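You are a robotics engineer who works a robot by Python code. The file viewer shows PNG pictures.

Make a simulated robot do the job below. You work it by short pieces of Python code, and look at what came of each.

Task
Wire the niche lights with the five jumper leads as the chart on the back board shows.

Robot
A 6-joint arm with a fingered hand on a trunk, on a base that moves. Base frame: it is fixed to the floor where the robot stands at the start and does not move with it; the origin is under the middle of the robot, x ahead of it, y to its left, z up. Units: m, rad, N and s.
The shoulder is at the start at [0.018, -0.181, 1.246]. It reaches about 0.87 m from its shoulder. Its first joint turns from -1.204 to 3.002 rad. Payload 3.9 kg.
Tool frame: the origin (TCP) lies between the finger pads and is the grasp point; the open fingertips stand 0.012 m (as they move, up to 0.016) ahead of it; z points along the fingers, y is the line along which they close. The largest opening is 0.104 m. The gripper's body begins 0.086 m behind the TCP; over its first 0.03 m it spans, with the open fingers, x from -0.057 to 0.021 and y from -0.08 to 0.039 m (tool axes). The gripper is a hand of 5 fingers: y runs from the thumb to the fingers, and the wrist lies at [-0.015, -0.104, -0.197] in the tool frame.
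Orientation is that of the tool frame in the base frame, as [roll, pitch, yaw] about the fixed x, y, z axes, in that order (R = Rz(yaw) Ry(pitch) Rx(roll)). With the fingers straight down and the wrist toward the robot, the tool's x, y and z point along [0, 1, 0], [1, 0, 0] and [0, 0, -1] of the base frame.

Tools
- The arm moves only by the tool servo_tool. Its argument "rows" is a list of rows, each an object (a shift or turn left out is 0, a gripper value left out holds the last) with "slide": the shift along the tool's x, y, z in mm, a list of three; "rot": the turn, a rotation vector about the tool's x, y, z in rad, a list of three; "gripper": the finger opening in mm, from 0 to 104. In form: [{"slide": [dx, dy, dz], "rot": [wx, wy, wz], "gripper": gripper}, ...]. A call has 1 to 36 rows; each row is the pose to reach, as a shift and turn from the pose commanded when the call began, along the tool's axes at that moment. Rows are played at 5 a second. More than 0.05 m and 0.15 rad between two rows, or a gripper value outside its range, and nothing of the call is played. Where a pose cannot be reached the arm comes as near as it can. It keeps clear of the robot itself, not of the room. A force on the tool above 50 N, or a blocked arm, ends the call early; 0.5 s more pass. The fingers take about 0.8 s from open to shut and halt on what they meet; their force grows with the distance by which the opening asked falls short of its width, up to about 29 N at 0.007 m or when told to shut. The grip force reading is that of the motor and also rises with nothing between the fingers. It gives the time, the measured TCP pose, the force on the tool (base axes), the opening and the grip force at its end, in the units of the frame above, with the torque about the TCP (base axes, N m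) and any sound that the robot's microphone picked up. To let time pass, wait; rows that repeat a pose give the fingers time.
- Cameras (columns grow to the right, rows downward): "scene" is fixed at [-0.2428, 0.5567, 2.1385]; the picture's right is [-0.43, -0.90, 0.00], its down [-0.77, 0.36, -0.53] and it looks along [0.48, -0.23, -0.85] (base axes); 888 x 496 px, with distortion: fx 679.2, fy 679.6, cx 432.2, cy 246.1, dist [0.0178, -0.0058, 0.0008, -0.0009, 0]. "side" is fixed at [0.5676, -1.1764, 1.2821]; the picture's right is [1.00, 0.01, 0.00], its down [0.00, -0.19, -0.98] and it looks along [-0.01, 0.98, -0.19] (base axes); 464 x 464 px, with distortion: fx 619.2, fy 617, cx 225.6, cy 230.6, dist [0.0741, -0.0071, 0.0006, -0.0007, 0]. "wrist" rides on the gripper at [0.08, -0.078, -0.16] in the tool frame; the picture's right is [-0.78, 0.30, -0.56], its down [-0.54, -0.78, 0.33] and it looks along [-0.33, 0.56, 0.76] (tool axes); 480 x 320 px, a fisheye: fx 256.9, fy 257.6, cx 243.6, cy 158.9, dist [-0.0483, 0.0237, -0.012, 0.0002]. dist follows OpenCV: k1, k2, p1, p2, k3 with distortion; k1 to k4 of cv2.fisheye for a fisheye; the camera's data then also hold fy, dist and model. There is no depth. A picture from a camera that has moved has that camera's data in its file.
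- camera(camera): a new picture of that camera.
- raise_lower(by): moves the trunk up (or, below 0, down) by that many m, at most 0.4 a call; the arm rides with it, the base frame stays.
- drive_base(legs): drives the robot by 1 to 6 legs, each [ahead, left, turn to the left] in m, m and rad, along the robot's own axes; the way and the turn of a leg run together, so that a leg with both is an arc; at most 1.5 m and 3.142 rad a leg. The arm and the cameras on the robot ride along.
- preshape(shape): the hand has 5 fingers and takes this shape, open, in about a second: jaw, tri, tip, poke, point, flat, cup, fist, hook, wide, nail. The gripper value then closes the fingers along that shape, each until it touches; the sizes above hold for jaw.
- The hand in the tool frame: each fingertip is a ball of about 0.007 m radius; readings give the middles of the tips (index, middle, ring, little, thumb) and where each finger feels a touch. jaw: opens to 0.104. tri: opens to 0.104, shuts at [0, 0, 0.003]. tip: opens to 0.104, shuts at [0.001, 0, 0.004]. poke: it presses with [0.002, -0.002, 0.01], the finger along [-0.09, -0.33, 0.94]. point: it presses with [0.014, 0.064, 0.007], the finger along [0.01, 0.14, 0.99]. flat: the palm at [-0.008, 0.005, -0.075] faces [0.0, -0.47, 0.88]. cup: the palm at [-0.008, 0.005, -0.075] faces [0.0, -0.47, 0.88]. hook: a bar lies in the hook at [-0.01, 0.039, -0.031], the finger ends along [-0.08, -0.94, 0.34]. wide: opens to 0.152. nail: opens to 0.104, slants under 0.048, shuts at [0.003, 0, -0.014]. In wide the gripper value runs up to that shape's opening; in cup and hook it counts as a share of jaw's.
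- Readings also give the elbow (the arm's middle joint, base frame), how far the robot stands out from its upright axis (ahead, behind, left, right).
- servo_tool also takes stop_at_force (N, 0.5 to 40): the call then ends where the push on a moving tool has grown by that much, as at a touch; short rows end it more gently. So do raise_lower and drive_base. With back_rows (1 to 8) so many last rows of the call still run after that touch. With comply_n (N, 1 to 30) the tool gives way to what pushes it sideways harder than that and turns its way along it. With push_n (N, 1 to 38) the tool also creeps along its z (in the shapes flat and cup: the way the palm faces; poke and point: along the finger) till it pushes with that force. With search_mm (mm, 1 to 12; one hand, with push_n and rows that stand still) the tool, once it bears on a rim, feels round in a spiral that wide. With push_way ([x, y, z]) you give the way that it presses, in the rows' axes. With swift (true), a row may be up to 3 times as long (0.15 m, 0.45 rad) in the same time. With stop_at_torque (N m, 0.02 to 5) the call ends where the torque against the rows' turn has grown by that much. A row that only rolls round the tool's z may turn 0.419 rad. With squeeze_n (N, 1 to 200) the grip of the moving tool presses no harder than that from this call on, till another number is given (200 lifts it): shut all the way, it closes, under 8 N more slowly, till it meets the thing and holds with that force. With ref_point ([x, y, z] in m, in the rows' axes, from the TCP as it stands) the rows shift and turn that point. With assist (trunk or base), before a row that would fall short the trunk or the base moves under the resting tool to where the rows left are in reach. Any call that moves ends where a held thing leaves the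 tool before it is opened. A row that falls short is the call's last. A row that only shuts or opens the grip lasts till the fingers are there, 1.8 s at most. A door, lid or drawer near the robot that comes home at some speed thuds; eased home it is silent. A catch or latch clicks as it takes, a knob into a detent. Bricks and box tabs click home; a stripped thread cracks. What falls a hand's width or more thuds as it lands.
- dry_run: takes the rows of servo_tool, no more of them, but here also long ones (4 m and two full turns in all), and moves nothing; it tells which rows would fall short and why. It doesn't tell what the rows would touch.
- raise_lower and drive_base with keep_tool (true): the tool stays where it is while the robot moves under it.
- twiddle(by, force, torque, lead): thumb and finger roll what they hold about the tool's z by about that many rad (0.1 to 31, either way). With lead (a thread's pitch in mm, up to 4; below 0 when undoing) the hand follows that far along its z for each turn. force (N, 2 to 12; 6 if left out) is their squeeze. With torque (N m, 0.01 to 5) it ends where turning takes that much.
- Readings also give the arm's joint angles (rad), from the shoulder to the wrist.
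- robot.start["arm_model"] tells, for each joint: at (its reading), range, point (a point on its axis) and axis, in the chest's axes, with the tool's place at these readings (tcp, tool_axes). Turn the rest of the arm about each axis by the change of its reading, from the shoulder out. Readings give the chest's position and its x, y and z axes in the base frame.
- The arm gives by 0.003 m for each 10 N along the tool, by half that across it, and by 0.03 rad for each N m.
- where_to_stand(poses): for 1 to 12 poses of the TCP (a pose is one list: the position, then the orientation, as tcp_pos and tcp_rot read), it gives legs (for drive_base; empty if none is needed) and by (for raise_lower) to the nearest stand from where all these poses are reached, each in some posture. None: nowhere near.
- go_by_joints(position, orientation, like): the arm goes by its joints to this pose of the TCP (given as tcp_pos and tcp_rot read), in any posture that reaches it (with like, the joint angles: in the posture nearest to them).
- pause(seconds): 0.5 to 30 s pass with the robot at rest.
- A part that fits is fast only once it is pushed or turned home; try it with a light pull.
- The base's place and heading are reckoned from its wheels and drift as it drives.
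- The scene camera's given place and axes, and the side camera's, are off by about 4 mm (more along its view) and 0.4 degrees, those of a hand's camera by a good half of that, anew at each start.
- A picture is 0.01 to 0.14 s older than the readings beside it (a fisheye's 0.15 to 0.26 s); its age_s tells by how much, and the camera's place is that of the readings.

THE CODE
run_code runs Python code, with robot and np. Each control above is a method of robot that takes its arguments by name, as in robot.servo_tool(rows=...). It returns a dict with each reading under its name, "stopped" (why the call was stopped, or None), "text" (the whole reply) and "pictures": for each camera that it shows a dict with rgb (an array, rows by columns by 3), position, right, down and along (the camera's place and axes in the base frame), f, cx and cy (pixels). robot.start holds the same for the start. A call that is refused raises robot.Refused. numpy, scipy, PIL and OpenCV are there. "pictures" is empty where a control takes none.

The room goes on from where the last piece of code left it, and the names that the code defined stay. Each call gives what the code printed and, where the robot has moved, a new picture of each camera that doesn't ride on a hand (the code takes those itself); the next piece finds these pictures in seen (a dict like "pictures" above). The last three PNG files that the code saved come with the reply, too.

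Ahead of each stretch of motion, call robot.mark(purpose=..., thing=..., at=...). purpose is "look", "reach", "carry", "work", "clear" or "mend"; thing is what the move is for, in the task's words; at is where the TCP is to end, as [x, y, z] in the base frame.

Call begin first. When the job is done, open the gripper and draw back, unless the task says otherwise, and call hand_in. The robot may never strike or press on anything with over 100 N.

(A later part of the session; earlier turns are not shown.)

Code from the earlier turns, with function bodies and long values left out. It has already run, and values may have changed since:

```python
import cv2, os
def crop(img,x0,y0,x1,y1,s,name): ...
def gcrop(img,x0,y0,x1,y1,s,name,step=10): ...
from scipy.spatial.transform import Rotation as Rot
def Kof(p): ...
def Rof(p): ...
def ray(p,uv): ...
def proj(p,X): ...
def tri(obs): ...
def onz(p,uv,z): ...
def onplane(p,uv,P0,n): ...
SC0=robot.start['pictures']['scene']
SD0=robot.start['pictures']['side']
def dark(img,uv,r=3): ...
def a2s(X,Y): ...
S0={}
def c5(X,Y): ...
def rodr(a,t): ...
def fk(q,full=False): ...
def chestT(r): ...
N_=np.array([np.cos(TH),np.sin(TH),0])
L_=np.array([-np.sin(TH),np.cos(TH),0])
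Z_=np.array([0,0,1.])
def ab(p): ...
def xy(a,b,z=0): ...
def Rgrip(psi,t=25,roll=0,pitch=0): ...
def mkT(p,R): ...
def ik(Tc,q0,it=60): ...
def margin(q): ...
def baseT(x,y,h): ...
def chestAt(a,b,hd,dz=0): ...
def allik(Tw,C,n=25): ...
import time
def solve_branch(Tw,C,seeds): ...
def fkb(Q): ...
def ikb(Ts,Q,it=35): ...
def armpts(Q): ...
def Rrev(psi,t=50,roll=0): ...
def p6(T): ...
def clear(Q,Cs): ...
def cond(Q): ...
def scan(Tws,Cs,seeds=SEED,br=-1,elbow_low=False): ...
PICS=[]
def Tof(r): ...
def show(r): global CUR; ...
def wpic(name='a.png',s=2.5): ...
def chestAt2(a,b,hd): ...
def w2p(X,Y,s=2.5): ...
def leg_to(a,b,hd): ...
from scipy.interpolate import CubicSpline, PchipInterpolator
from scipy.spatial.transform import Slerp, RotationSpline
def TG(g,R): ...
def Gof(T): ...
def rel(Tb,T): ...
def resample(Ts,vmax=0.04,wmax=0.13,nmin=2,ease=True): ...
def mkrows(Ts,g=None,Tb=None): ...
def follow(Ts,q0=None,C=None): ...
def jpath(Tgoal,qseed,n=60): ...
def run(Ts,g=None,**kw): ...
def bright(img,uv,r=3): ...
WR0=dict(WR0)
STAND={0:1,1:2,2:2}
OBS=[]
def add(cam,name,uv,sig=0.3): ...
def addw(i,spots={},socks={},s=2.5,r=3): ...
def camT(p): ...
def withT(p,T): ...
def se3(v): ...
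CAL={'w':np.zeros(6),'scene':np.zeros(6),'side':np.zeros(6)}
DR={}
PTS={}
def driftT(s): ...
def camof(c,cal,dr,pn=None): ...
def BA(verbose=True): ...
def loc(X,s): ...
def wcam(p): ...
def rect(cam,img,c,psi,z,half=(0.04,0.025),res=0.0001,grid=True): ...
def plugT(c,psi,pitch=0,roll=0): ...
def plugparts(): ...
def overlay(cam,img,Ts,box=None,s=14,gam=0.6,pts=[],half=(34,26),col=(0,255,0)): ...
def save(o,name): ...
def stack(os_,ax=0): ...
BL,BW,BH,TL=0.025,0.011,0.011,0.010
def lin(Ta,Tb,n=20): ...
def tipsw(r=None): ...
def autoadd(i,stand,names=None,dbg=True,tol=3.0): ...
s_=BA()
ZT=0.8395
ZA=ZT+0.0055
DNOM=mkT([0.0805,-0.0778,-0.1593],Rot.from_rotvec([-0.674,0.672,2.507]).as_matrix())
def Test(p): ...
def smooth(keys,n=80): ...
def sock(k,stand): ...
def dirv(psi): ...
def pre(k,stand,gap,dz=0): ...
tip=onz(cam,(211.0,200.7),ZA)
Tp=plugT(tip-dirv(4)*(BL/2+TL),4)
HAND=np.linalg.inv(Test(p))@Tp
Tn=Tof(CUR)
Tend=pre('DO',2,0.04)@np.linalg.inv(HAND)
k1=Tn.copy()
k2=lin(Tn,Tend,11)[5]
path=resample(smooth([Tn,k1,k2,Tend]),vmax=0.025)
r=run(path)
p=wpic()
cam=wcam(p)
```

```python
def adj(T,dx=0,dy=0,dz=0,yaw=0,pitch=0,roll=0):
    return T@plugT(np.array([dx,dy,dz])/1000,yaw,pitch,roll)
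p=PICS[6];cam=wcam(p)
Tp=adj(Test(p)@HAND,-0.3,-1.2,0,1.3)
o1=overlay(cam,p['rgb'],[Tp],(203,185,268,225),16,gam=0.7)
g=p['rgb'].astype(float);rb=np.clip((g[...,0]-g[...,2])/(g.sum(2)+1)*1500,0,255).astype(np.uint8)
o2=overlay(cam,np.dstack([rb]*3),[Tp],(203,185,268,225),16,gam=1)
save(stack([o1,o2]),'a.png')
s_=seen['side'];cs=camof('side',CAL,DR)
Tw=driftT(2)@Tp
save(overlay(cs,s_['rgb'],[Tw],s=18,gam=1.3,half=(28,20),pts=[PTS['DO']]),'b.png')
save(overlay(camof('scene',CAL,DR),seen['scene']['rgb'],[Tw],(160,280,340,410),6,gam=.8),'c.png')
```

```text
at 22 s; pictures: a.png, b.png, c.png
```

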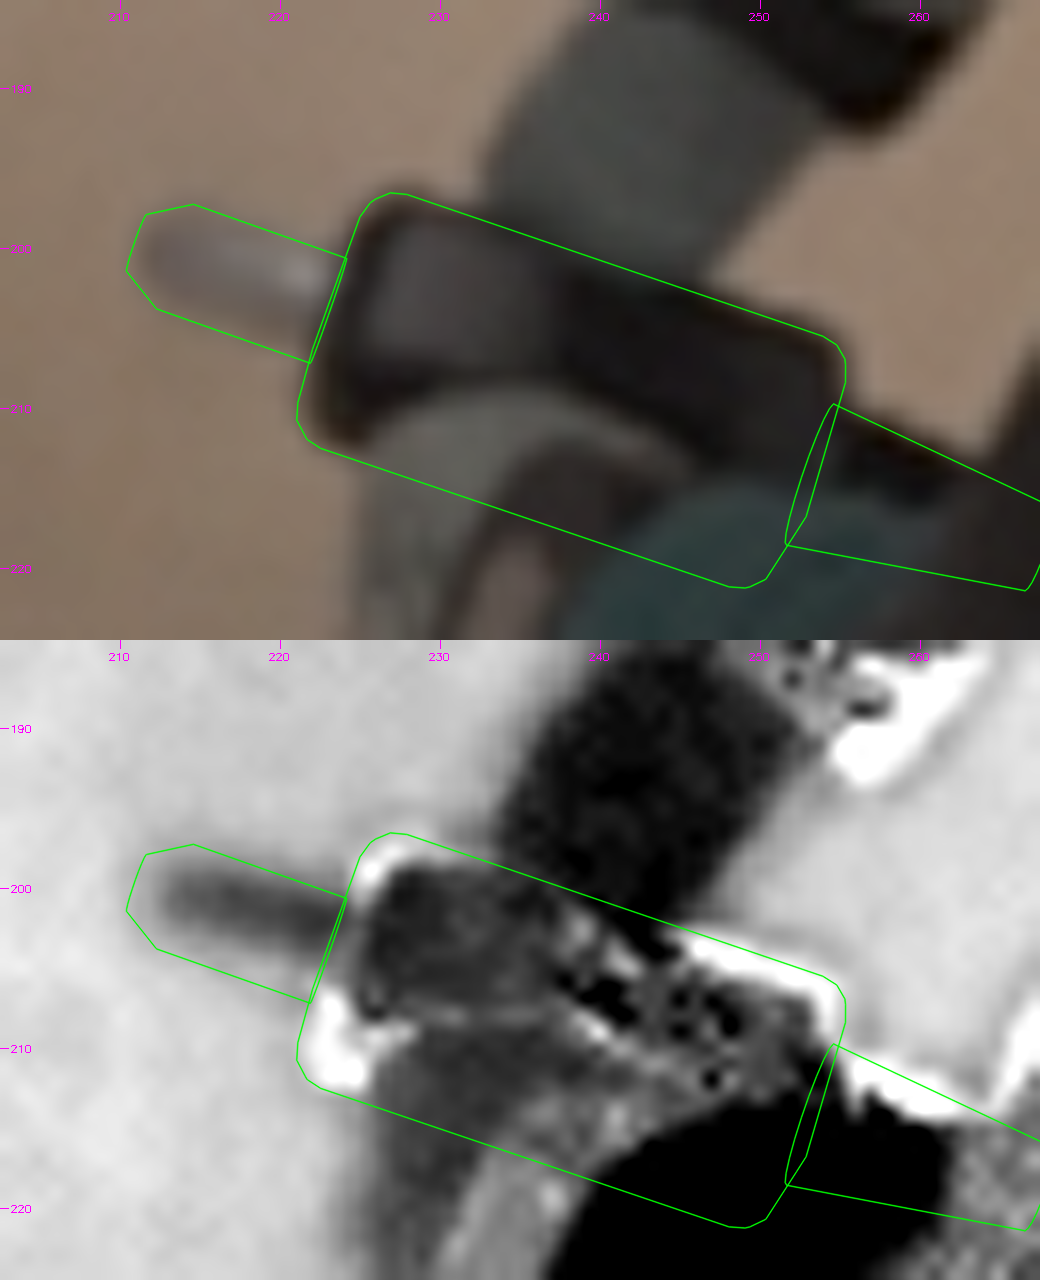

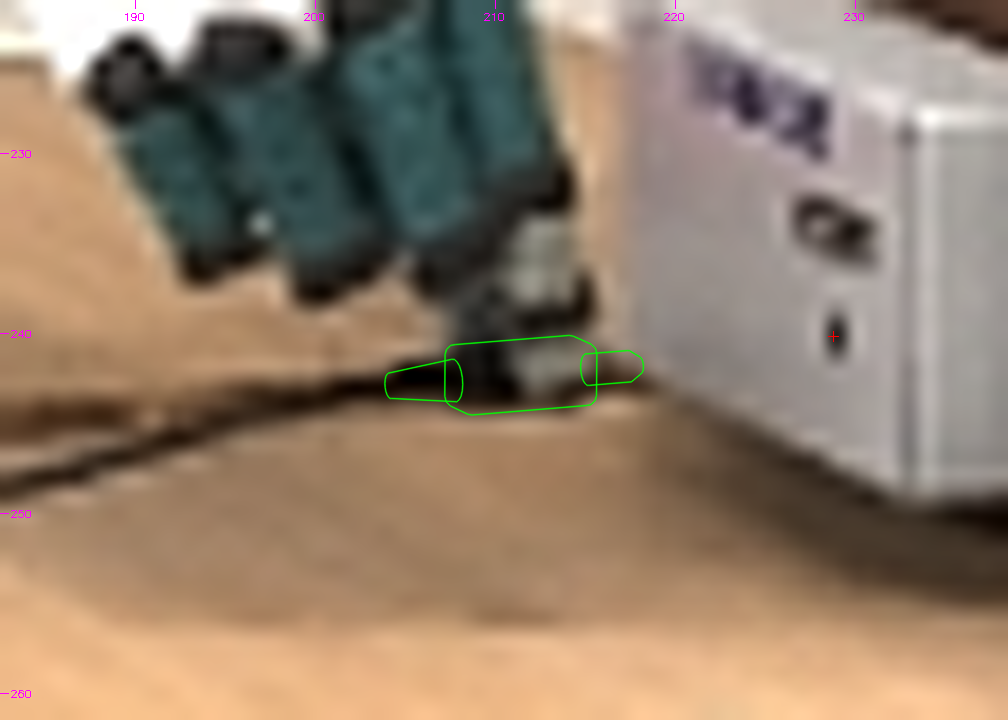

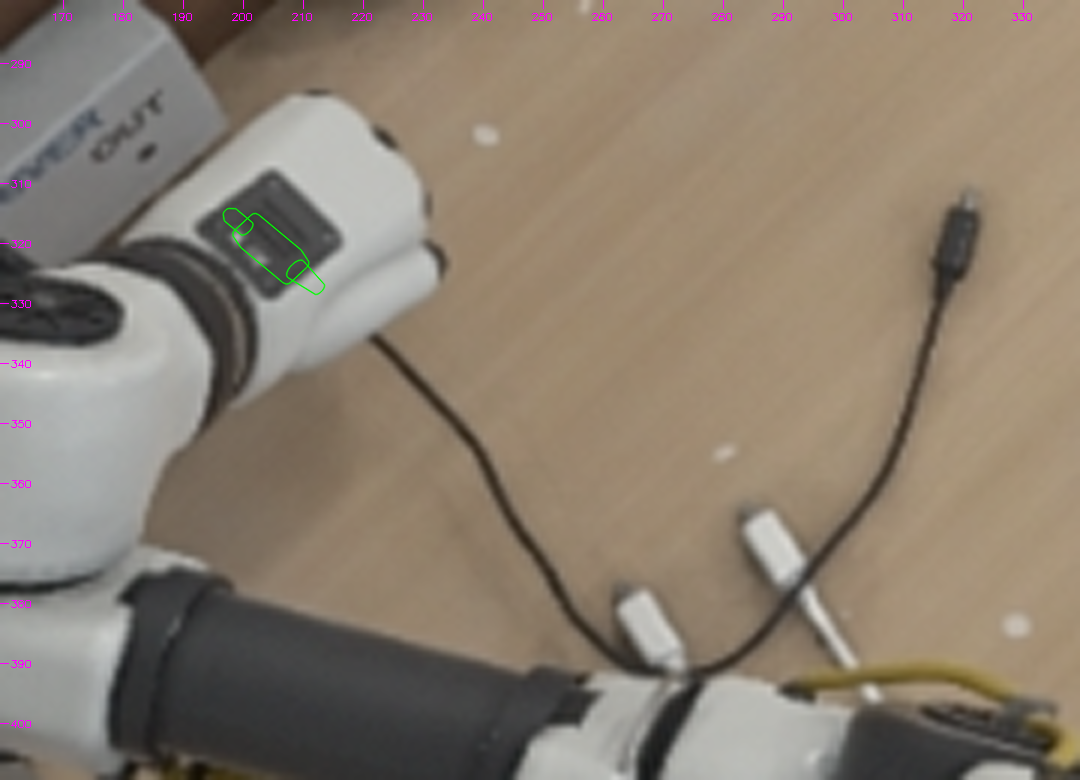

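```python
HC=np.linalg.inv(camT(cam))@Tp     # plug in the calibrated camera's frame
def plugnow(p): return camT(wcam(p))@HC
def tipof(T): return T[:3,3]+T[:3,0]*(BL/2+TL)
def ypr(T):
    e=Rot.from_matrix(T[:3,:3]).as_euler('ZYX',degrees=True);return np.array([e[0],-e[1],e[2]]).round(1)
def sockerr(p,k,stand,X=None):
    X0,psi=sock(k,stand);X=X0 if X is None else X
    T=plugnow(p);e=X-tipof(T);d=dirv(psi);l=dirv(psi+90)
    print('socket from tip: ahead %.1f left %.1f up %.1f mm; plug ypr'%(e@d*1e3,e@l*1e3,e[2]*1e3),ypr(T),'want',round(psi,1))
def toplug(p,Tgoal):  # tool pose (as readings give it) that puts the plug at Tgoal
    return Tgoal@np.linalg.inv(plugnow(p))@p['T']
u=dark(p['rgb'],(166.2,184.3),5);print(u,proj(cam,sock('DO',2)[0]));add(6,'DO',u)
autoadd(6,2,['s1','s2','s3','s4','s6','RI'])
s_=BA(False)
sockerr(p,'DO',2);sockerr(p,'DO',2,onz(wcam(p),u,PTS['DO'][2]))
Tg=toplug(p,pre('DO',2,0.004));Tn=Tof(CUR)
m=toplug(p,pre('DO',2,0.018))
path=resample(smooth([Tn,m,Tg]),vmax=0.012)
r=run(path)
p=wpic(None);cam=wcam(p);sockerr(p,'DO',2)
save(overlay(cam,p['rgb'],[plugnow(p)],(185,175,260,225),15,gam=.7,pts=[sock('DO',2)[0]]),'a.png')
save(overlay(camof('side',CAL,DR),seen['side']['rgb'],[driftT(2)@plugnow(p)],s=18,gam=1.3,half=(28,20),pts=[PTS['DO']]),'b.png')
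```

```text
[165.9674 184.1963] [165.8479 184.3755]
6 [('RI', array([6. , 4.2])), ('s1', array([ 0.2, -0.3])), ('s2', array([ 0.3, -0.4])), ('s3', array([ 0.3, -0.4])), ('s4', array([ 0.7, -0.2])), ('s6', array([ 0.1, -0.5]))]
table z 0.8396 socket z 0.8844
socket from tip: ahead 37.8 left 2.9 up 1.9 mm; plug ypr [25.1 -0.5 -0.2] want 24.0
socket from tip: ahead 37.9 left 2.7 up 1.9 mm; plug ypr [25.1 -0.5 -0.2] want 24.0
t 23.3 stop None | abz [0.798  0.4448 0.8937] F abz [ 0.3  1.1 -0.7] open 0.0084 gf 13.1 
   q [0.377, 0.379, 0.0, 1.211, -0.408, -1.522, 2.135] base [-0.1798, 0.6773, 0.933]
    ['touch: [[0.0015, 0.0046, 0.0039], -, -, -, [0.0007, -0.0069, 0.0024]]', "joints allow a turn about the tool's z of: [1.047, -4.712]"]
   end err mm [-0.7  2.   2. ] deg [-0.02  0.16 -0.45]
pic 7
socket from tip: ahead 4.2 left -1.9 up 0.3 mm; plug ypr [24.3  0.3 -0.1] want 24.0
at 23 s; pictures: scene, side, a.png, b.png
```

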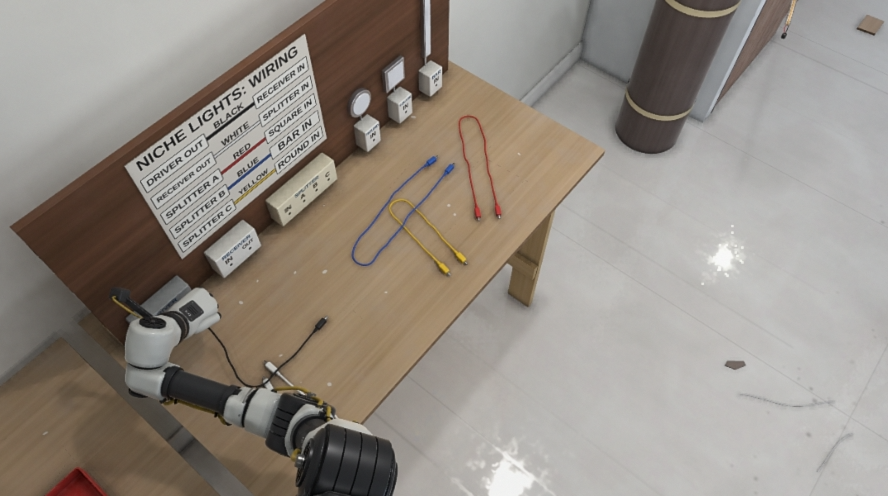

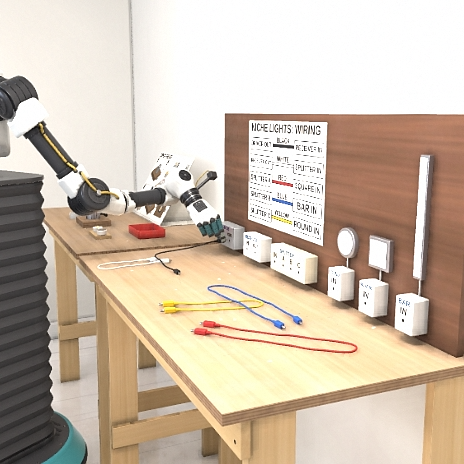

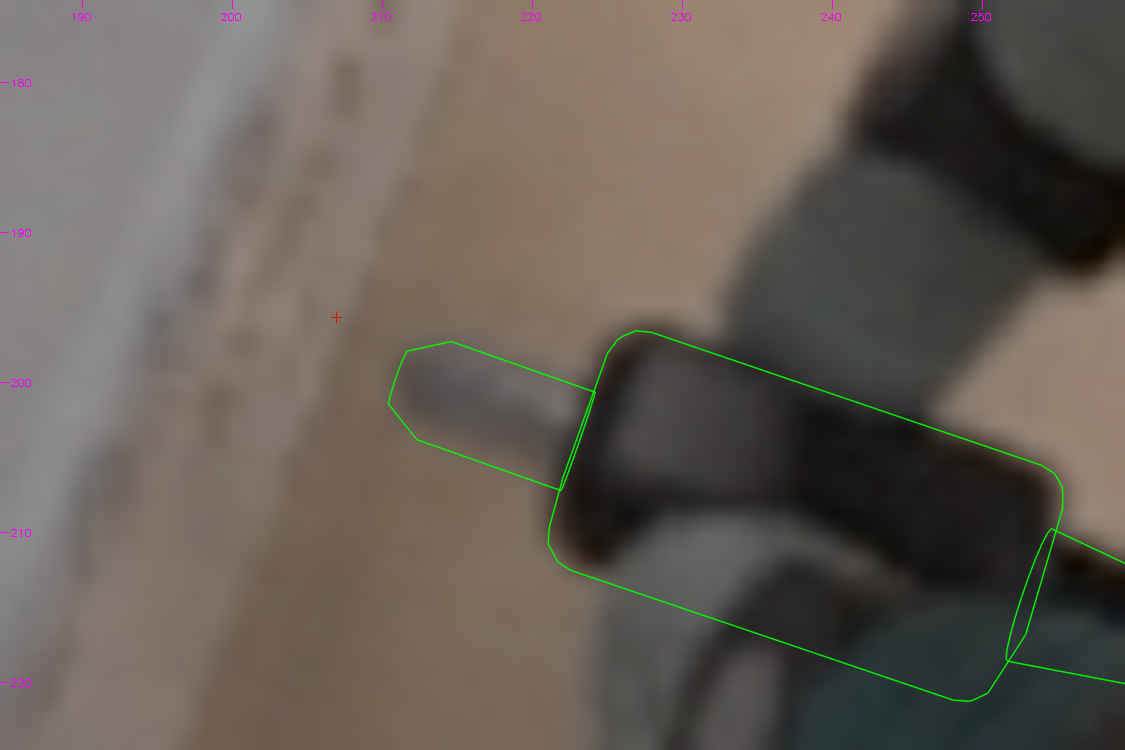

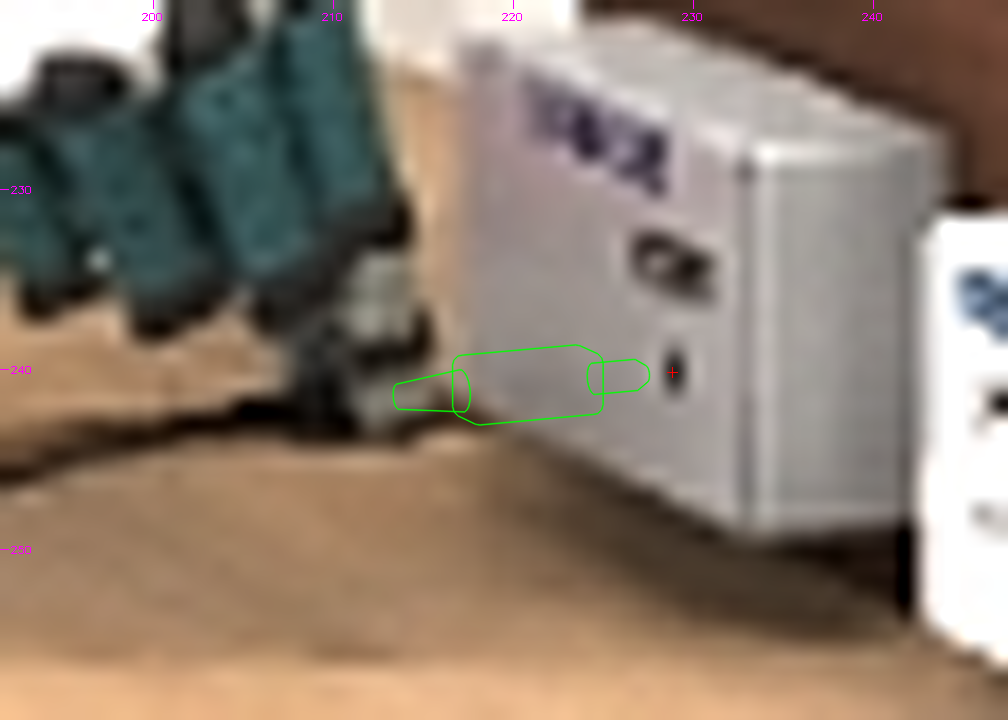

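```python
OBS[:]=[o for o in OBS if not(o[0]==6 and o[1]=='RI')]
rr=robot.camera(camera='wrist');print(rr.keys());print(rr['text'])
p=wpic(None);cam=wcam(p);sockerr(p,'DO',2);print(PICS[7]['position'],p['position'])
autoadd(8,2,['s1','s2','s3','s4','s6'])
s_=BA();sockerr(p,'DO',2);cam=wcam(p)
save(overlay(cam,p['rgb'],[plugnow(p)],(185,175,260,225),15,gam=1,pts=[sock('DO',2)[0]]),'a.png')
save(overlay(camof('side',CAL,DR),seen['side']['rgb'],[driftT(2)@plugnow(p)],s=18,gam=1.3,half=(28,20),pts=[PTS['DO']]),'b.png')
crop(p['rgb'],0,0,480,320,2.5,'c.png')
print(np.abs(p['rgb'].astype(float)-PICS[7]['rgb']).mean())
```

```text
dict_keys(['stopped', 'text', 'taken', 'pictures'])
taken
pic 8
socket from tip: ahead 4.2 left -1.9 up 0.3 mm; plug ypr [24.3  0.3 -0.1] want 24.0
[0.5087 0.8148 1.0715] [0.5087 0.8148 1.0715]
8 [('s1', array([-0.8,  0.3])), ('s2', array([-0.9,  0.3])), ('s3', array([-1.2,  0.8])), ('s4', array([-5.7, -7. ])), ('s6', array([-0.3,  0.5]))]
scene rms 0.06 []
side rms 0.15 []
0 rms 0.1 []
1 rms 0.05 []
2 rms 0.08 []
w0 rms 0.01 []
3 rms 0.12 []
5 rms 0.1 []
6 rms 0.18 []
8 rms 2.58 [('s4', array([4.1, 7. ]))]
{'w': array([-0.0018,  0.001 , -0.0005, -0.0008,  0.0001, -0.    ]), 'scene': array([ 0.002 , -0.0004, -0.0092, -0.0009,  0.0048,  0.0135]), 'side': array([ 0.0005, -0.0011,  0.0039,  0.0025,  0.    , -0.0053])} {1: array([ 0.0064, -0.0109,  0.0052]), 2: array([ 0.0089, -0.0185,  0.0076])}
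table z 0.8391 socket z 0.884
socket from tip: ahead 5.0 left -2.1 up -0.4 mm; plug ypr [24.2  0.3 -0.1] want 23.9
1.3612521701388889
at 23 s; pictures: a.png, b.png, c.png
```

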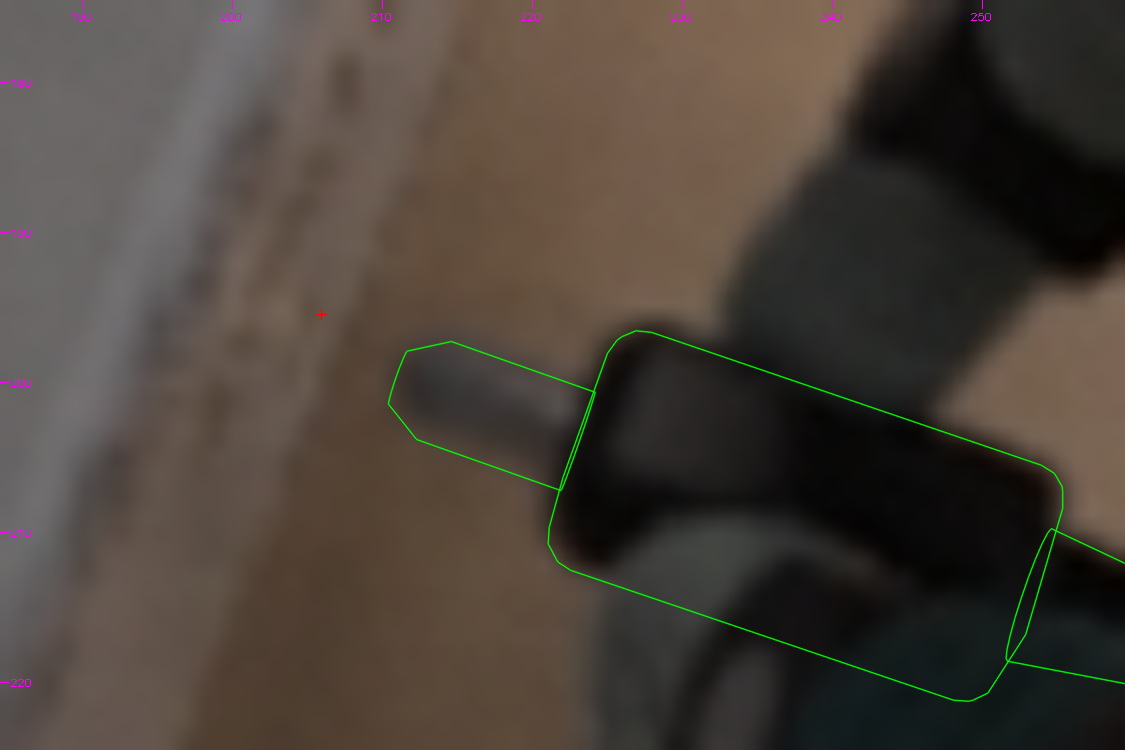

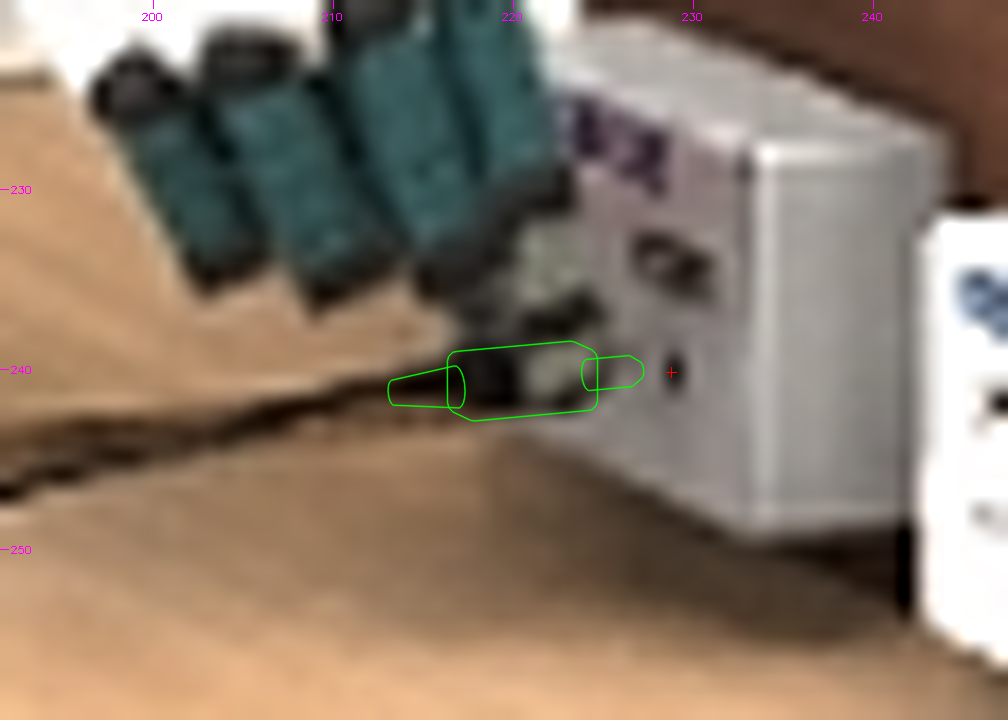

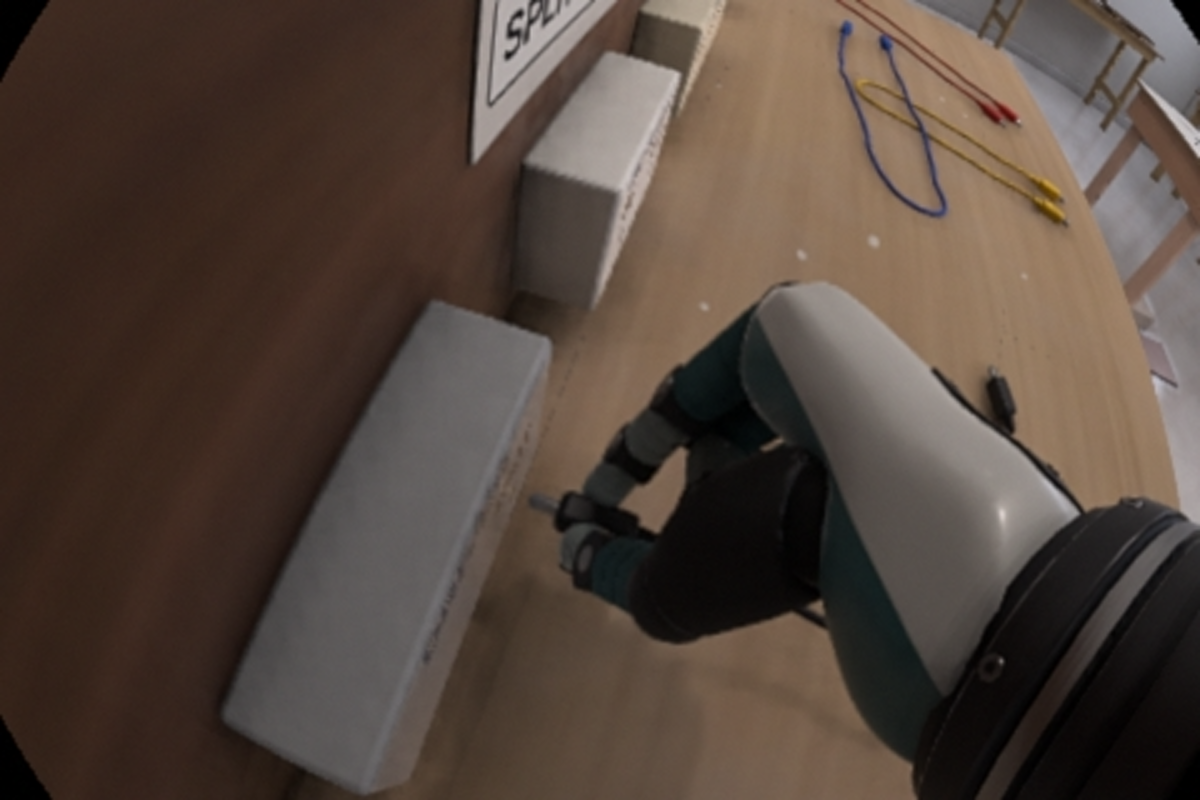

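```python
OBS[:]=[o for o in OBS if not(o[0]==8 and o[1]=='s4')]
def autoadd(i,stand,names=None,tol=2.5):
    STAND[i]=stand;p=PICS[i];DR.setdefault(stand,DR[stand-1].copy())
    c=camof(i,CAL,DR);got=[]
    for n,X in PTS.items():
        if names is not None and n not in names: continue
        if any(o[0]==i and o[1]==n for o in OBS): continue
        u=proj(c,X);dist=np.linalg.norm(X-c['position'])
        r_=int(np.clip(0.0045/dist*257+1.5,3,7))
        if not(r_+5<u[0]<474-r_ and r_+5<u[1]<314-r_): continue
        f=bright if n[0]=='s' else dark
        try: v=f(p['rgb'],u,r_);v=f(p['rgb'],v,r_)
        except Exception: continue
        if not np.isfinite(v).all(): continue
        x,y=int(round(v[0])),int(round(v[1]));g=p['rgb'][y-r_:y+r_+1,x-r_:x+r_+1].astype(float).mean(2)
        ring=np.r_[g[0],g[-1],g[:,0],g[:,-1]];con=(g[r_,r_]-np.median(ring))*(1 if n[0]=='s' else -1)
        ok=np.abs(v-u).max()<tol and con>12 and ring.std()<0.35*con
        if ok: add(i,n,v)
        got.append((n,(v-u).round(1).tolist(),'ok' if ok else 'no'))
    print(i,[g for g in got if g[2]=='ok'])
s_=BA(False);sockerr(p,'DO',2)
Tg=toplug(p,pre('DO',2,0.0015))
robot.mark(purpose="carry",thing="black lead's plug to DRIVER OUT",at=[float(x) for x in Tg[:3,3]])
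r=run([lin(Tof(CUR),Tg,3)[1],Tg])
p=wpic(None);cam=wcam(p);sockerr(p,'DO',2)
```

```text
table z 0.8394 socket z 0.8843
socket from tip: ahead 4.6 left -1.8 up -0.1 mm; plug ypr [24.3  0.3 -0.2] want 24.0
t 24.5 stop None | abz [0.801  0.4433 0.8933] F abz [0.7 0.1 0.1] open 0.0084 gf 13.4 
   q [0.393, 0.384, 0.0, 1.189, -0.4, -1.52, 2.136] base [-0.1798, 0.6773, 0.933]
    ['touch: [[0.0007, 0.0053, 0.004], -, -, -, [0.0007, -0.007, 0.0031]]', "joints allow a turn about the tool's z of: [1.222, -4.712]"]
   end err mm [-0.1  0.2 -0.4] deg [0.1  0.06 0.19]
pic 9
socket from tip: ahead 1.3 left 1.7 up 0.8 mm; plug ypr [23.7 -0.1  0.1] want 24.0
at 25 s; pictures: scene, side
```

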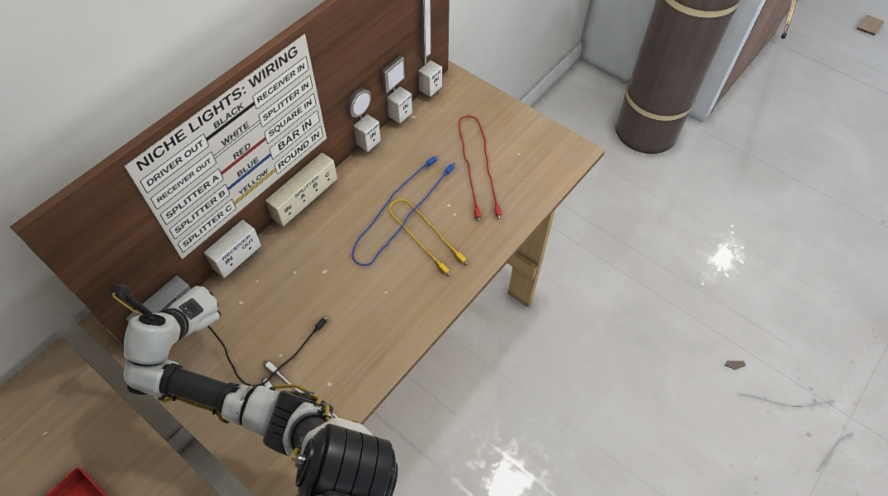

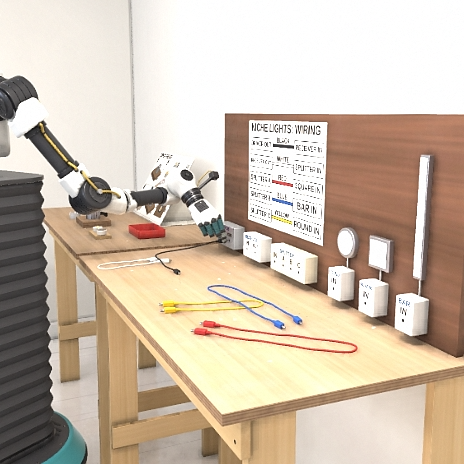

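```python
autoadd(9,2,['s1','s2','s3','s6'],tol=4)
for i in (2,3,5,6,8,9):
    p=PICS[i];D=np.linalg.inv(p['T'])@camT(p);print(i,ab(p['position']),D[:3,3],Rot.from_matrix(D[:3,:3]).as_rotvec())
g8=cv2.cvtColor(PICS[8]['rgb'],cv2.COLOR_RGB2GRAY);g9=cv2.cvtColor(PICS[9]['rgb'],cv2.COLOR_RGB2GRAY)
pts=np.array([w2p(*u) for u in [(433,302),(550,342),(223,717),(370,792),(522,162),(617,190),(607,53),(680,72),(474,162),(597,306),(704,307),(801,255),(873,241),(435,650),(500,490),(1048,190),(938,213)]],np.float32)
q,st,er=cv2.calcOpticalFlowPyrLK(g8,g9,pts.reshape(-1,1,2),None,winSize=(15,15),maxLevel=1)
for a_,b_ in zip(pts,q.reshape(-1,2)):
    print(a_,b_-a_)
c8=wcam(PICS[8])
for d_ in (N_,L_,Z_):
    c=withT(c8,mkT(c8['position']+0.001*d_,Rof(c8)))
    print([ (proj(c,X)-proj(c8,X)).round(2) for X in (onz(c8,pts[1],0.925),onz(c8,pts[2],0.925),onz(c8,pts[12],ZT))])
```

```text
9 [('s1', [-0.5, 0.0], 'ok'), ('s2', [-0.6, -0.2], 'ok'), ('s3', [-0.8, 0.0], 'ok'), ('s6', [-0.1, 0.0], 'ok')]
2 [0.6459 0.3994 1.0798] [ 0.081  -0.0775 -0.1581] [-0.6741  0.6713  2.5058]
3 [0.644  0.406  1.0314] [ 0.0803 -0.078  -0.1598] [-0.6761  0.6723  2.5058]
5 [0.6441 0.405  1.0313] [ 0.0806 -0.0784 -0.1586] [-0.6723  0.6745  2.5088]
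6 [0.7731 0.5192 1.0701] [ 0.0804 -0.0795 -0.1612] [-0.6725  0.6721  2.5035]
8 [0.8054 0.5235 1.0715] [ 0.0797 -0.0791 -0.1589] [-0.6714  0.6721  2.5073]
9 [0.8108 0.5191 1.0711] [ 0.0807 -0.0773 -0.158 ] [-0.6779  0.6727  2.5082]
[172.9 120.5] [1.96   3.2735]
[219.7 136.5] [3.0006 2.923 ]
[ 88.9 286.5] [4.0847 7.9236]
[147.7 316.5] [-5.1645 19.0847]
[208.5  64.5] [1.1819 1.4095]
[246.5  75.7] [1.9393 1.3081]
[242.5  20.9] [ 0.8072 -0.1913]
[271.7  28.5] [ 0.6924 -0.376 ]
[189.3  64.5] [1.8232 2.3734]
[238.5 122.1] [1.0527 1.7963]
[281.3 122.5] [0.9139 0.7024]
[320.1 101.7] [0.8105 0.2129]
[348.9  96.1] [0.6169 0.0157]
[173.7 259.7] [ 8.2834 -4.4827]
[199.7 195.7] [ 10.4765 -10.6954]
[418.9  75.7] [-0.0907 -0.5747]
[374.9  84.9] [ 0.1646 -0.3504]
[array([1.32, 0.43]), array([1.37, 0.79]), array([0.53, 0.23])]
[array([ 0.44, -1.03]), array([ 0.54, -1.45]), array([-0.02, -0.38])]
[array([-0.13,  0.84]), array([0.64, 0.15]), array([-0.26,  0.42])]
at 25 s; pictures: none, as the robot has not moved
```

```python
PN={}
def camT2(p):  # camera pose from both noisy readings
    return Test(p)@DNOM
def camof(c,cal,dr,pn=None):
    if c=='scene': return withT(SC0,camT(SC0)@se3(cal['scene']))
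    if c=='side': return withT(SD0,camT(SD0)@se3(cal['side']))
    if c=='w0': p=WR0;B=np.eye(4)
    else: p=PICS[c];B=baseT(*dr[STAND[c]])
    if 'C' not in p: p['C']=camT2(p)
    T=B@p['C']@se3(cal['w'])
    if pn is not None: T=T@se3(pn)
    return withT(p,T)
from scipy.sparse import lil_matrix
def BA(verbose=True):
    from collections import Counter
    cnt=Counter(o[1] for o in OBS);names=sorted(n for n in cnt if cnt[n]>=2)
    obs=[o for o in OBS if o[1] in names]
    cams=list(dict.fromkeys(o[0] for o in obs));wc=[c for c in cams if c not in('scene','side')]
    stands=sorted({STAND[c] for c in wc if c!='w0'})
    for n in names:
        if n not in PTS: PTS[n]=tri([(camof(o[0],CAL,DR,PN.get(o[0])),o[2]) for o in obs if o[1]==n])[0]
    x0=np.r_[CAL['w'],CAL['scene'],CAL['side'],np.ravel([DR[s] for s in stands]),np.ravel([PN.get(c,np.zeros(6)) for c in wc]),np.ravel([PTS[n] for n in names])]
    by={c:[o for o in obs if o[0]==c] for c in cams};ni={n:i for i,n in enumerate(names)}
    ix={c:[ni[o[1]] for o in by[c]] for c in cams};uv={c:np.array([o[2] for o in by[c]]) for c in cams};sg={c:np.array([o[3] for o in by[c]])[:,None] for c in cams}
    sp=[ni[n] for n in names if n[0]=='s'];so=[ni[n] for n in names if n in S0]
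    k1=18;k2=k1+3*len(stands);k3=k2+6*len(wc)
    def un(x):
        return {'w':x[:6],'scene':x[6:12],'side':x[12:18]},{s:x[k1+3*i:k1+3*i+3] for i,s in enumerate(stands)},{c:x[k2+6*i:k2+6*i+6] for i,c in enumerate(wc)},x[k3:].reshape(-1,3)
    def f(x,det=False):
        cal,dr,pn,P=un(x);out=[]
        for c in cams:
            e=proj(camof(c,cal,dr,pn.get(c)),P[ix[c]])-uv[c]
            if det: print(c,'rms',np.sqrt((e**2).mean()).round(2),[(o[1],x_.round(1)) for o,x_ in zip(by[c],e) if np.abs(x_).max()>0.6],end='; ')
            out.append((e/sg[c]).ravel())
        out+=[cal['w']/np.r_[[.002]*3,[.004]*3],cal['scene']/np.r_[.004,.004,.008,[.007]*3],cal['side']/np.r_[.004,.004,.008,[.007]*3]]
        out+=[dr[s]/.03 for s in stands]+[pn[c]/np.r_[[.0006]*3,[.0015]*3] for c in wc]
        zs=P[sp,2];out.append((zs-zs.mean())/0.0002);zz=P[so,2];out.append((zz-zz.mean())/0.0002)
        XY=P[so,:2]-P[so,:2].mean(0);v=np.linalg.svd(XY)[2][1];v=v*np.sign(v[0]);out.append(XY@v/0.0002)
        return np.concatenate(out)
    x=x0.copy()
    for it in range(4):
        r0=f(x);J=np.array([(f(x+1e-6*e)-r0)/1e-6 for e in np.eye(len(x))]).T
        w=1/np.sqrt(np.sqrt(1+(r0/2)**2));dx=np.linalg.lstsq(J*w[:,None],-r0*w,rcond=None)[0];x+=dx
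        if np.abs(dx).max()<3e-5: break
    cal,dr,pn,P=un(x);CAL.update(cal);DR.update(dr);PTS.update(dict(zip(names,P)));PN.update(pn)
    if verbose:
        f(x,True);print('\n',{k:v.round(4) for k,v in cal.items()},dr)
    print('table z',P[sp,2].mean().round(4),'socket z',P[so,2].mean().round(4))
    return J
def wcam(p):
    i=[k for k,q in enumerate(PICS) if q is p][0]
    if 'C' not in p: p['C']=camT2(p)
    return withT(p,p['C']@se3(CAL['w'])@se3(PN.get(i,np.zeros(6))))
OBS[:]=[(o[0],o[1],o[2],0.2 if isinstance(o[0],int) else o[3]) for o in OBS]
t0=time.time();J=BA();print(time.time()-t0)
for i in (2,3,5,6,8,9): print(i,ab(wcam(PICS[i])['position']),PN[i]*1000)
ZT=np.mean([PTS[n][2] for n in PTS if n[0]=='s']);ZA=ZT+0.0055
print('plug height in picture 5 with the present hold:',(camT(wcam(PICS[5]))@HC)[2,3]-ZT)
for i in (6,8,9): sockerr(PICS[i],'DO',2)
```

```text
scene rms 0.07 []; side rms 0.15 []; 0 rms 0.1 []; 1 rms 0.06 []; 2 rms 0.04 []; w0 rms 0.01 []; 3 rms 0.09 []; 5 rms 0.06 []; 6 rms 0.08 []; 8 rms 0.1 []; 9 rms 0.09 []; 
 {'w': array([-0.0016,  0.0013, -0.0004, -0.0001, -0.0003, -0.0005]), 'scene': array([ 0.002 , -0.0003, -0.0107, -0.0011,  0.0047,  0.0134]), 'side': array([ 0.0004, -0.0012,  0.0033,  0.0025, -0.0001, -0.0052])} {1: array([ 0.0054, -0.009 ,  0.0045]), 2: array([ 0.0083, -0.0175,  0.0068])}
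table z 0.8389 socket z 0.8839
4.055342197418213
2 [0.6473 0.4009 1.0797] [-0.1457 -0.0254 -0.1167 -0.0098 -0.54   -0.076 ]
3 [0.6455 0.4068 1.0306] [ 0.2897 -0.1739  0.1242 -0.2774  0.0316 -0.315 ]
5 [0.646  0.4061 1.0307] [-0.525   0.1375  0.098   1.0005  0.5302  0.1546]
6 [0.7752 0.5208 1.0687] [-0.7096  0.3749 -0.4725  0.0411  0.0591  0.013 ]
8 [0.8065 0.5242 1.0712] [ 0.3132 -0.1369  0.1837  0.0035 -0.0243  0.0661]
9 [0.8111 0.5207 1.0709] [ 0.5725 -0.0389  0.1988 -0.1956  0.1973  0.2588]
plug height in picture 5 with the present hold: 0.004890982980798819
socket from tip: ahead 37.8 left 2.8 up 2.1 mm; plug ypr [25.  -0.5 -0.2] want 24.0
socket from tip: ahead 5.3 left -1.1 up -0.6 mm; plug ypr [24.2  0.2 -0.2] want 24.0
socket from tip: ahead 2.4 left 1.4 up 0.2 mm; plug ypr [23.7 -0.1  0.2] want 24.0
at 25 s; pictures: none, as the robot has not moved
```

```python
from scipy.ndimage import map_coordinates, gaussian_filter1d
def sockframe(k,stand):
    X,psi=sock(k,stand);return plugT(X,psi)
def profile(p,F,P0,along,across,ts,ss):
    cam=wcam(p);X=np.array(P0)+ts[:,None,None]*np.array(along)+ss[None,:,None]*np.array(across)
    uv=proj(cam,X.reshape(-1,3)@F[:3,:3].T+F[:3,3]);g=(p['rgb']/255.)**2.2
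    return np.stack([map_coordinates(g[...,c],[uv[:,1],uv[:,0]],order=1,mode='nearest').reshape(len(ts),len(ss)).mean(0) for c in range(3)],1)
def edge(p,F,P0,along,across,L,W=0.006):
    ss=np.arange(-W,W,0.00005);pr=profile(p,F,P0,along,across,np.linspace(-L,L,41),ss)**(1/2.2)
    g=np.linalg.norm(gaussian_filter1d(pr,6,axis=0,order=1),axis=1);i=g.argmax();m=(g>0.5*g[i])&(np.abs(ss-ss[i])<0.002)
    return (ss[m]*(g[m]-0.5*g[i])).sum()/(g[m]-0.5*g[i]).sum()
F=sockframe('DO',2);ZTOP=0.042
outs=[]
for i in (6,8,9):
    p=PICS[i];cam=wcam(p)
    outs.append(rect(cam,p['rgb'],F[:3,3]+0.035*F[:3,1],24+90,F[2,3]+ZTOP,half=(0.09,0.05),res=0.00025))
save(stack(outs),'a.png')
```

```text
at 25 s; pictures: a.png
```

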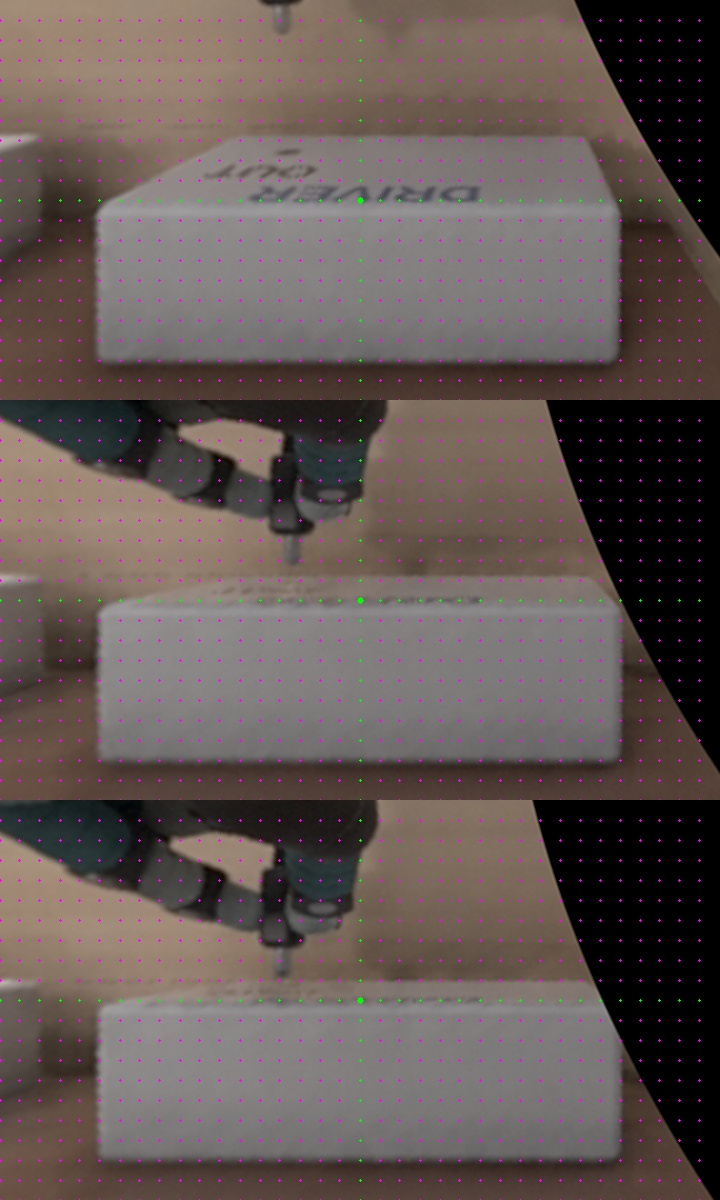

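```python
def shifted(k,stand,steps,Tb=None):
    X,psi=sock(k,stand);Tb=Tof(CUR) if Tb is None else Tb;out=[]
    for a_,l_,u_ in steps:
        T=Tb.copy();T[:3,3]+=(a_*dirv(psi)+l_*dirv(psi+90)+u_*Z_)/1000;out.append(T)
    return out
path=shifted('DO',2,[(0.7,1.1,0.1),(2,1.2,0.1),(4,1.2,.1),(6,1.2,.1),(8,1.2,.1),(10,1.2,.1),(12,1.2,.1),(14,1.2,.1)])
robot.mark(purpose="work",thing="black lead's plug into DRIVER OUT",at=[float(x) for x in path[-2][:3,3]])
r=run(path,stop_at_force=6);print(r['fingertips'],r['wrist_torque'])
p=wpic(None);cam=wcam(p);sockerr(p,'DO',2)
save(overlay(cam,p['rgb'],[plugnow(p)],(185,175,260,225),15,gam=.7,pts=[sock('DO',2)[0]]),'a.png')
save(overlay(camof('side',CAL,DR),robot.camera(camera='side')['pictures']['side']['rgb'],[driftT(2)@plugnow(p)],s=18,gam=1.3,half=(28,20),pts=[PTS['DO']]),'b.png')
```

```text
t 26.6 stop stopped in row 8: the force on the tool changed by as much as was asked; the commanded pose now lies on the row's line, as far along as the tool got | abz [0.8074 0.4439 0.8938] F abz [-2.7  0.4 -1.5] open 0.0067 gf 29.2 
   q [0.424, 0.379, 0.0, 1.141, -0.408, -1.501, 2.133] base [-0.1798, 0.6773, 0.933]
    ['touch: [[0.0014, 0.0046, 0.0033], -, -, -, [0.0012, -0.0069, 0.0016]]', "joints allow a turn about the tool's z of: [1.222, -4.538]", "stopped in row 8: the force on the tool changed by as much as was asked; the commanded pose now lies on the row's line, as far along as the tool got"]
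   end err mm [-7.6 -0.4  0.4] deg [-0.09 -0.11 -0.05]
[[0.0018, 0.0087, 0.004], [-0.008, -0.0018, -0.0578], [-0.0242, -0.0042, -0.0672], [-0.0363, -0.0063, -0.0703], [0.0008, -0.0119, 0.0012]] [0.02, -0.02, 0.0]
pic 10
socket from tip: ahead -4.5 left 0.5 up -0.8 mm; plug ypr [23.8 -0.1  0. ] want 24.0
at 27 s; pictures: scene, side, a.png, b.png
```

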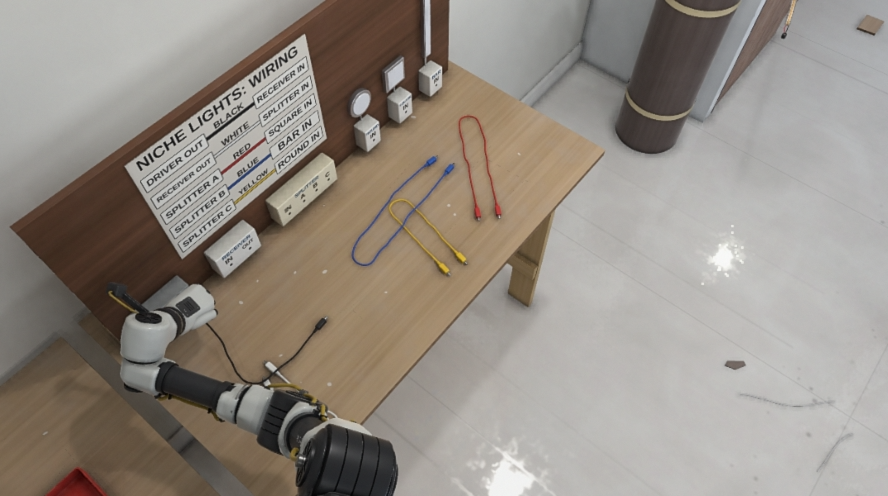

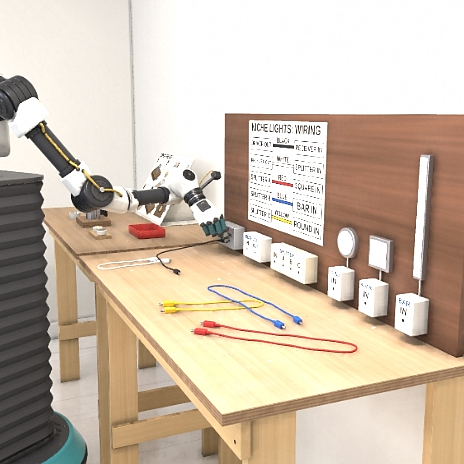

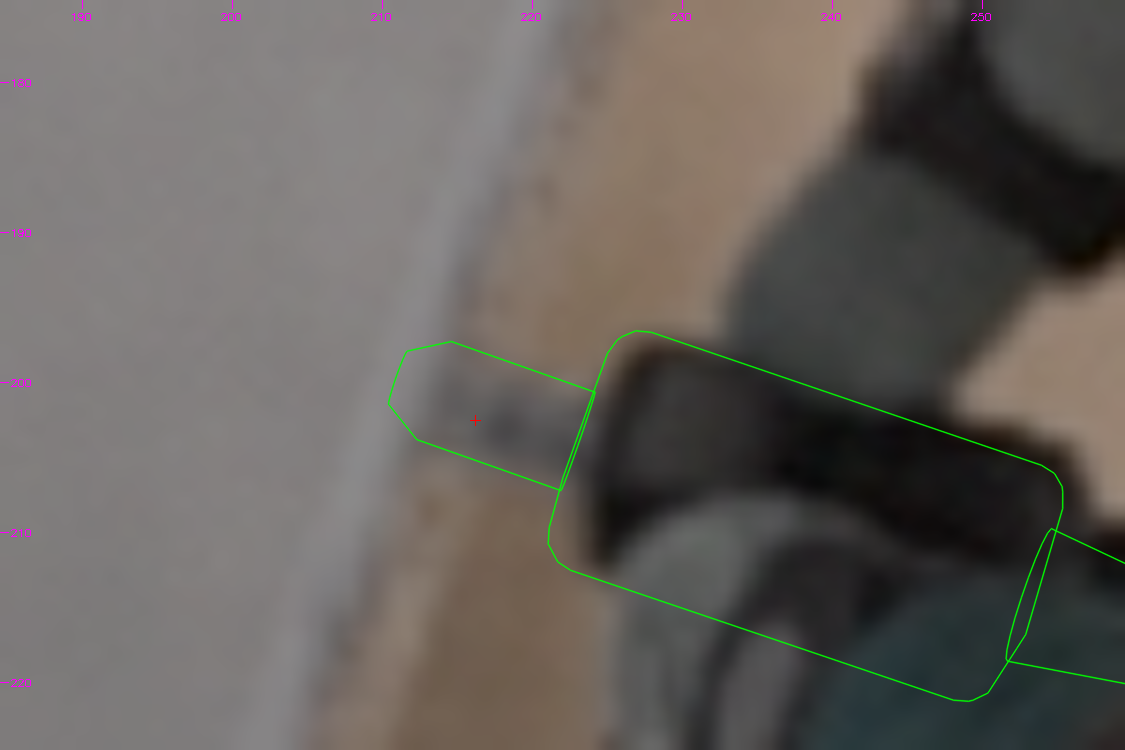

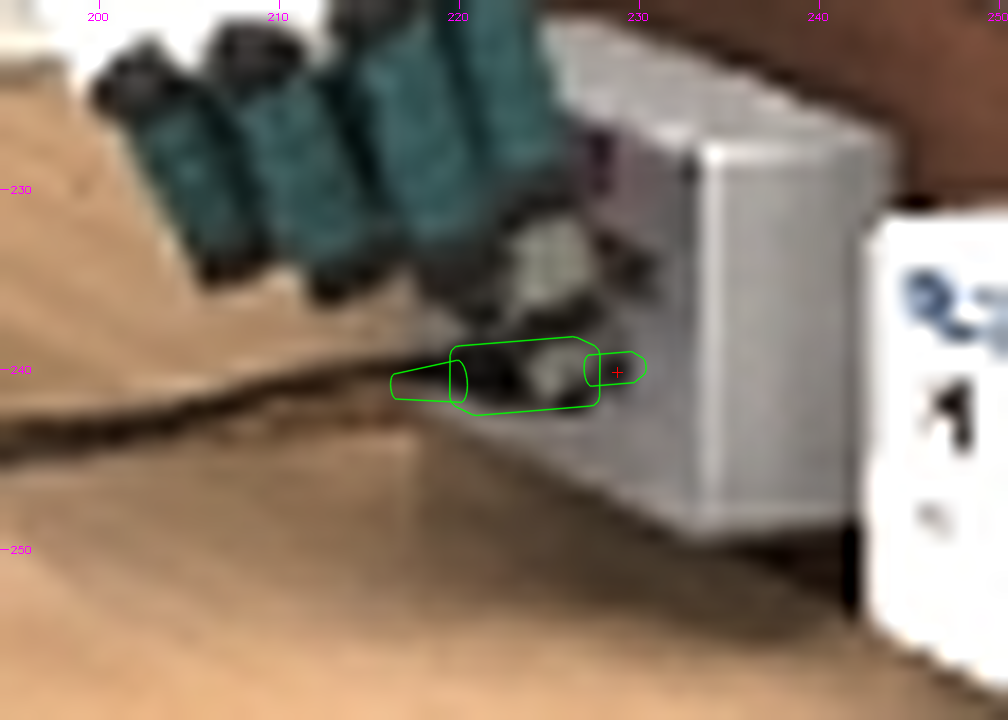

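```python
autoadd(10,2,['s1','s2','s3','s6'],tol=4);J=BA(False)
p=PICS[10];cam=wcam(p);sockerr(p,'DO',2)
sdn=robot.camera(camera='side')['pictures']['side']['rgb'];cs=camof('side',CAL,DR)
oo=[]
for Tq in (adj(plugnow(p),-1.5,-0.6,0.3,0,-12),adj(plugnow(p),-1.5,-0.6,0.3,2.5,-7)):
    oo.append(stack([overlay(cam,p['rgb'],[Tq],(208,188,268,222),11,gam=.6,pts=[sock('DO',2)[0]]),overlay(cs,sdn,[driftT(2)@Tq],(206,230,236,248),20,gam=1,pts=[PTS['DO']])],1))
    print(tipof(Tq)-sock('DO',2)[0])
oo.append(stack([gcrop((255*(p['rgb']/255.)**.6).astype(np.uint8),208,188,268,222,11,None),gcrop(sdn,206,230,236,248,20,None)],1))
save(stack(oo),'a.png')
```

```text
10 [('s1', [0.4, -0.4], 'ok'), ('s2', [0.6, -0.5], 'ok'), ('s6', [0.3, -0.4], 'ok')]
table z 0.8391 socket z 0.884
socket from tip: ahead -4.9 left 0.1 up -0.3 mm; plug ypr [23.8 -0.1  0.1] want 24.0
[ 0.0029  0.0006 -0.0041]
[ 0.0028  0.0016 -0.0021]
at 27 s; pictures: a.png
```

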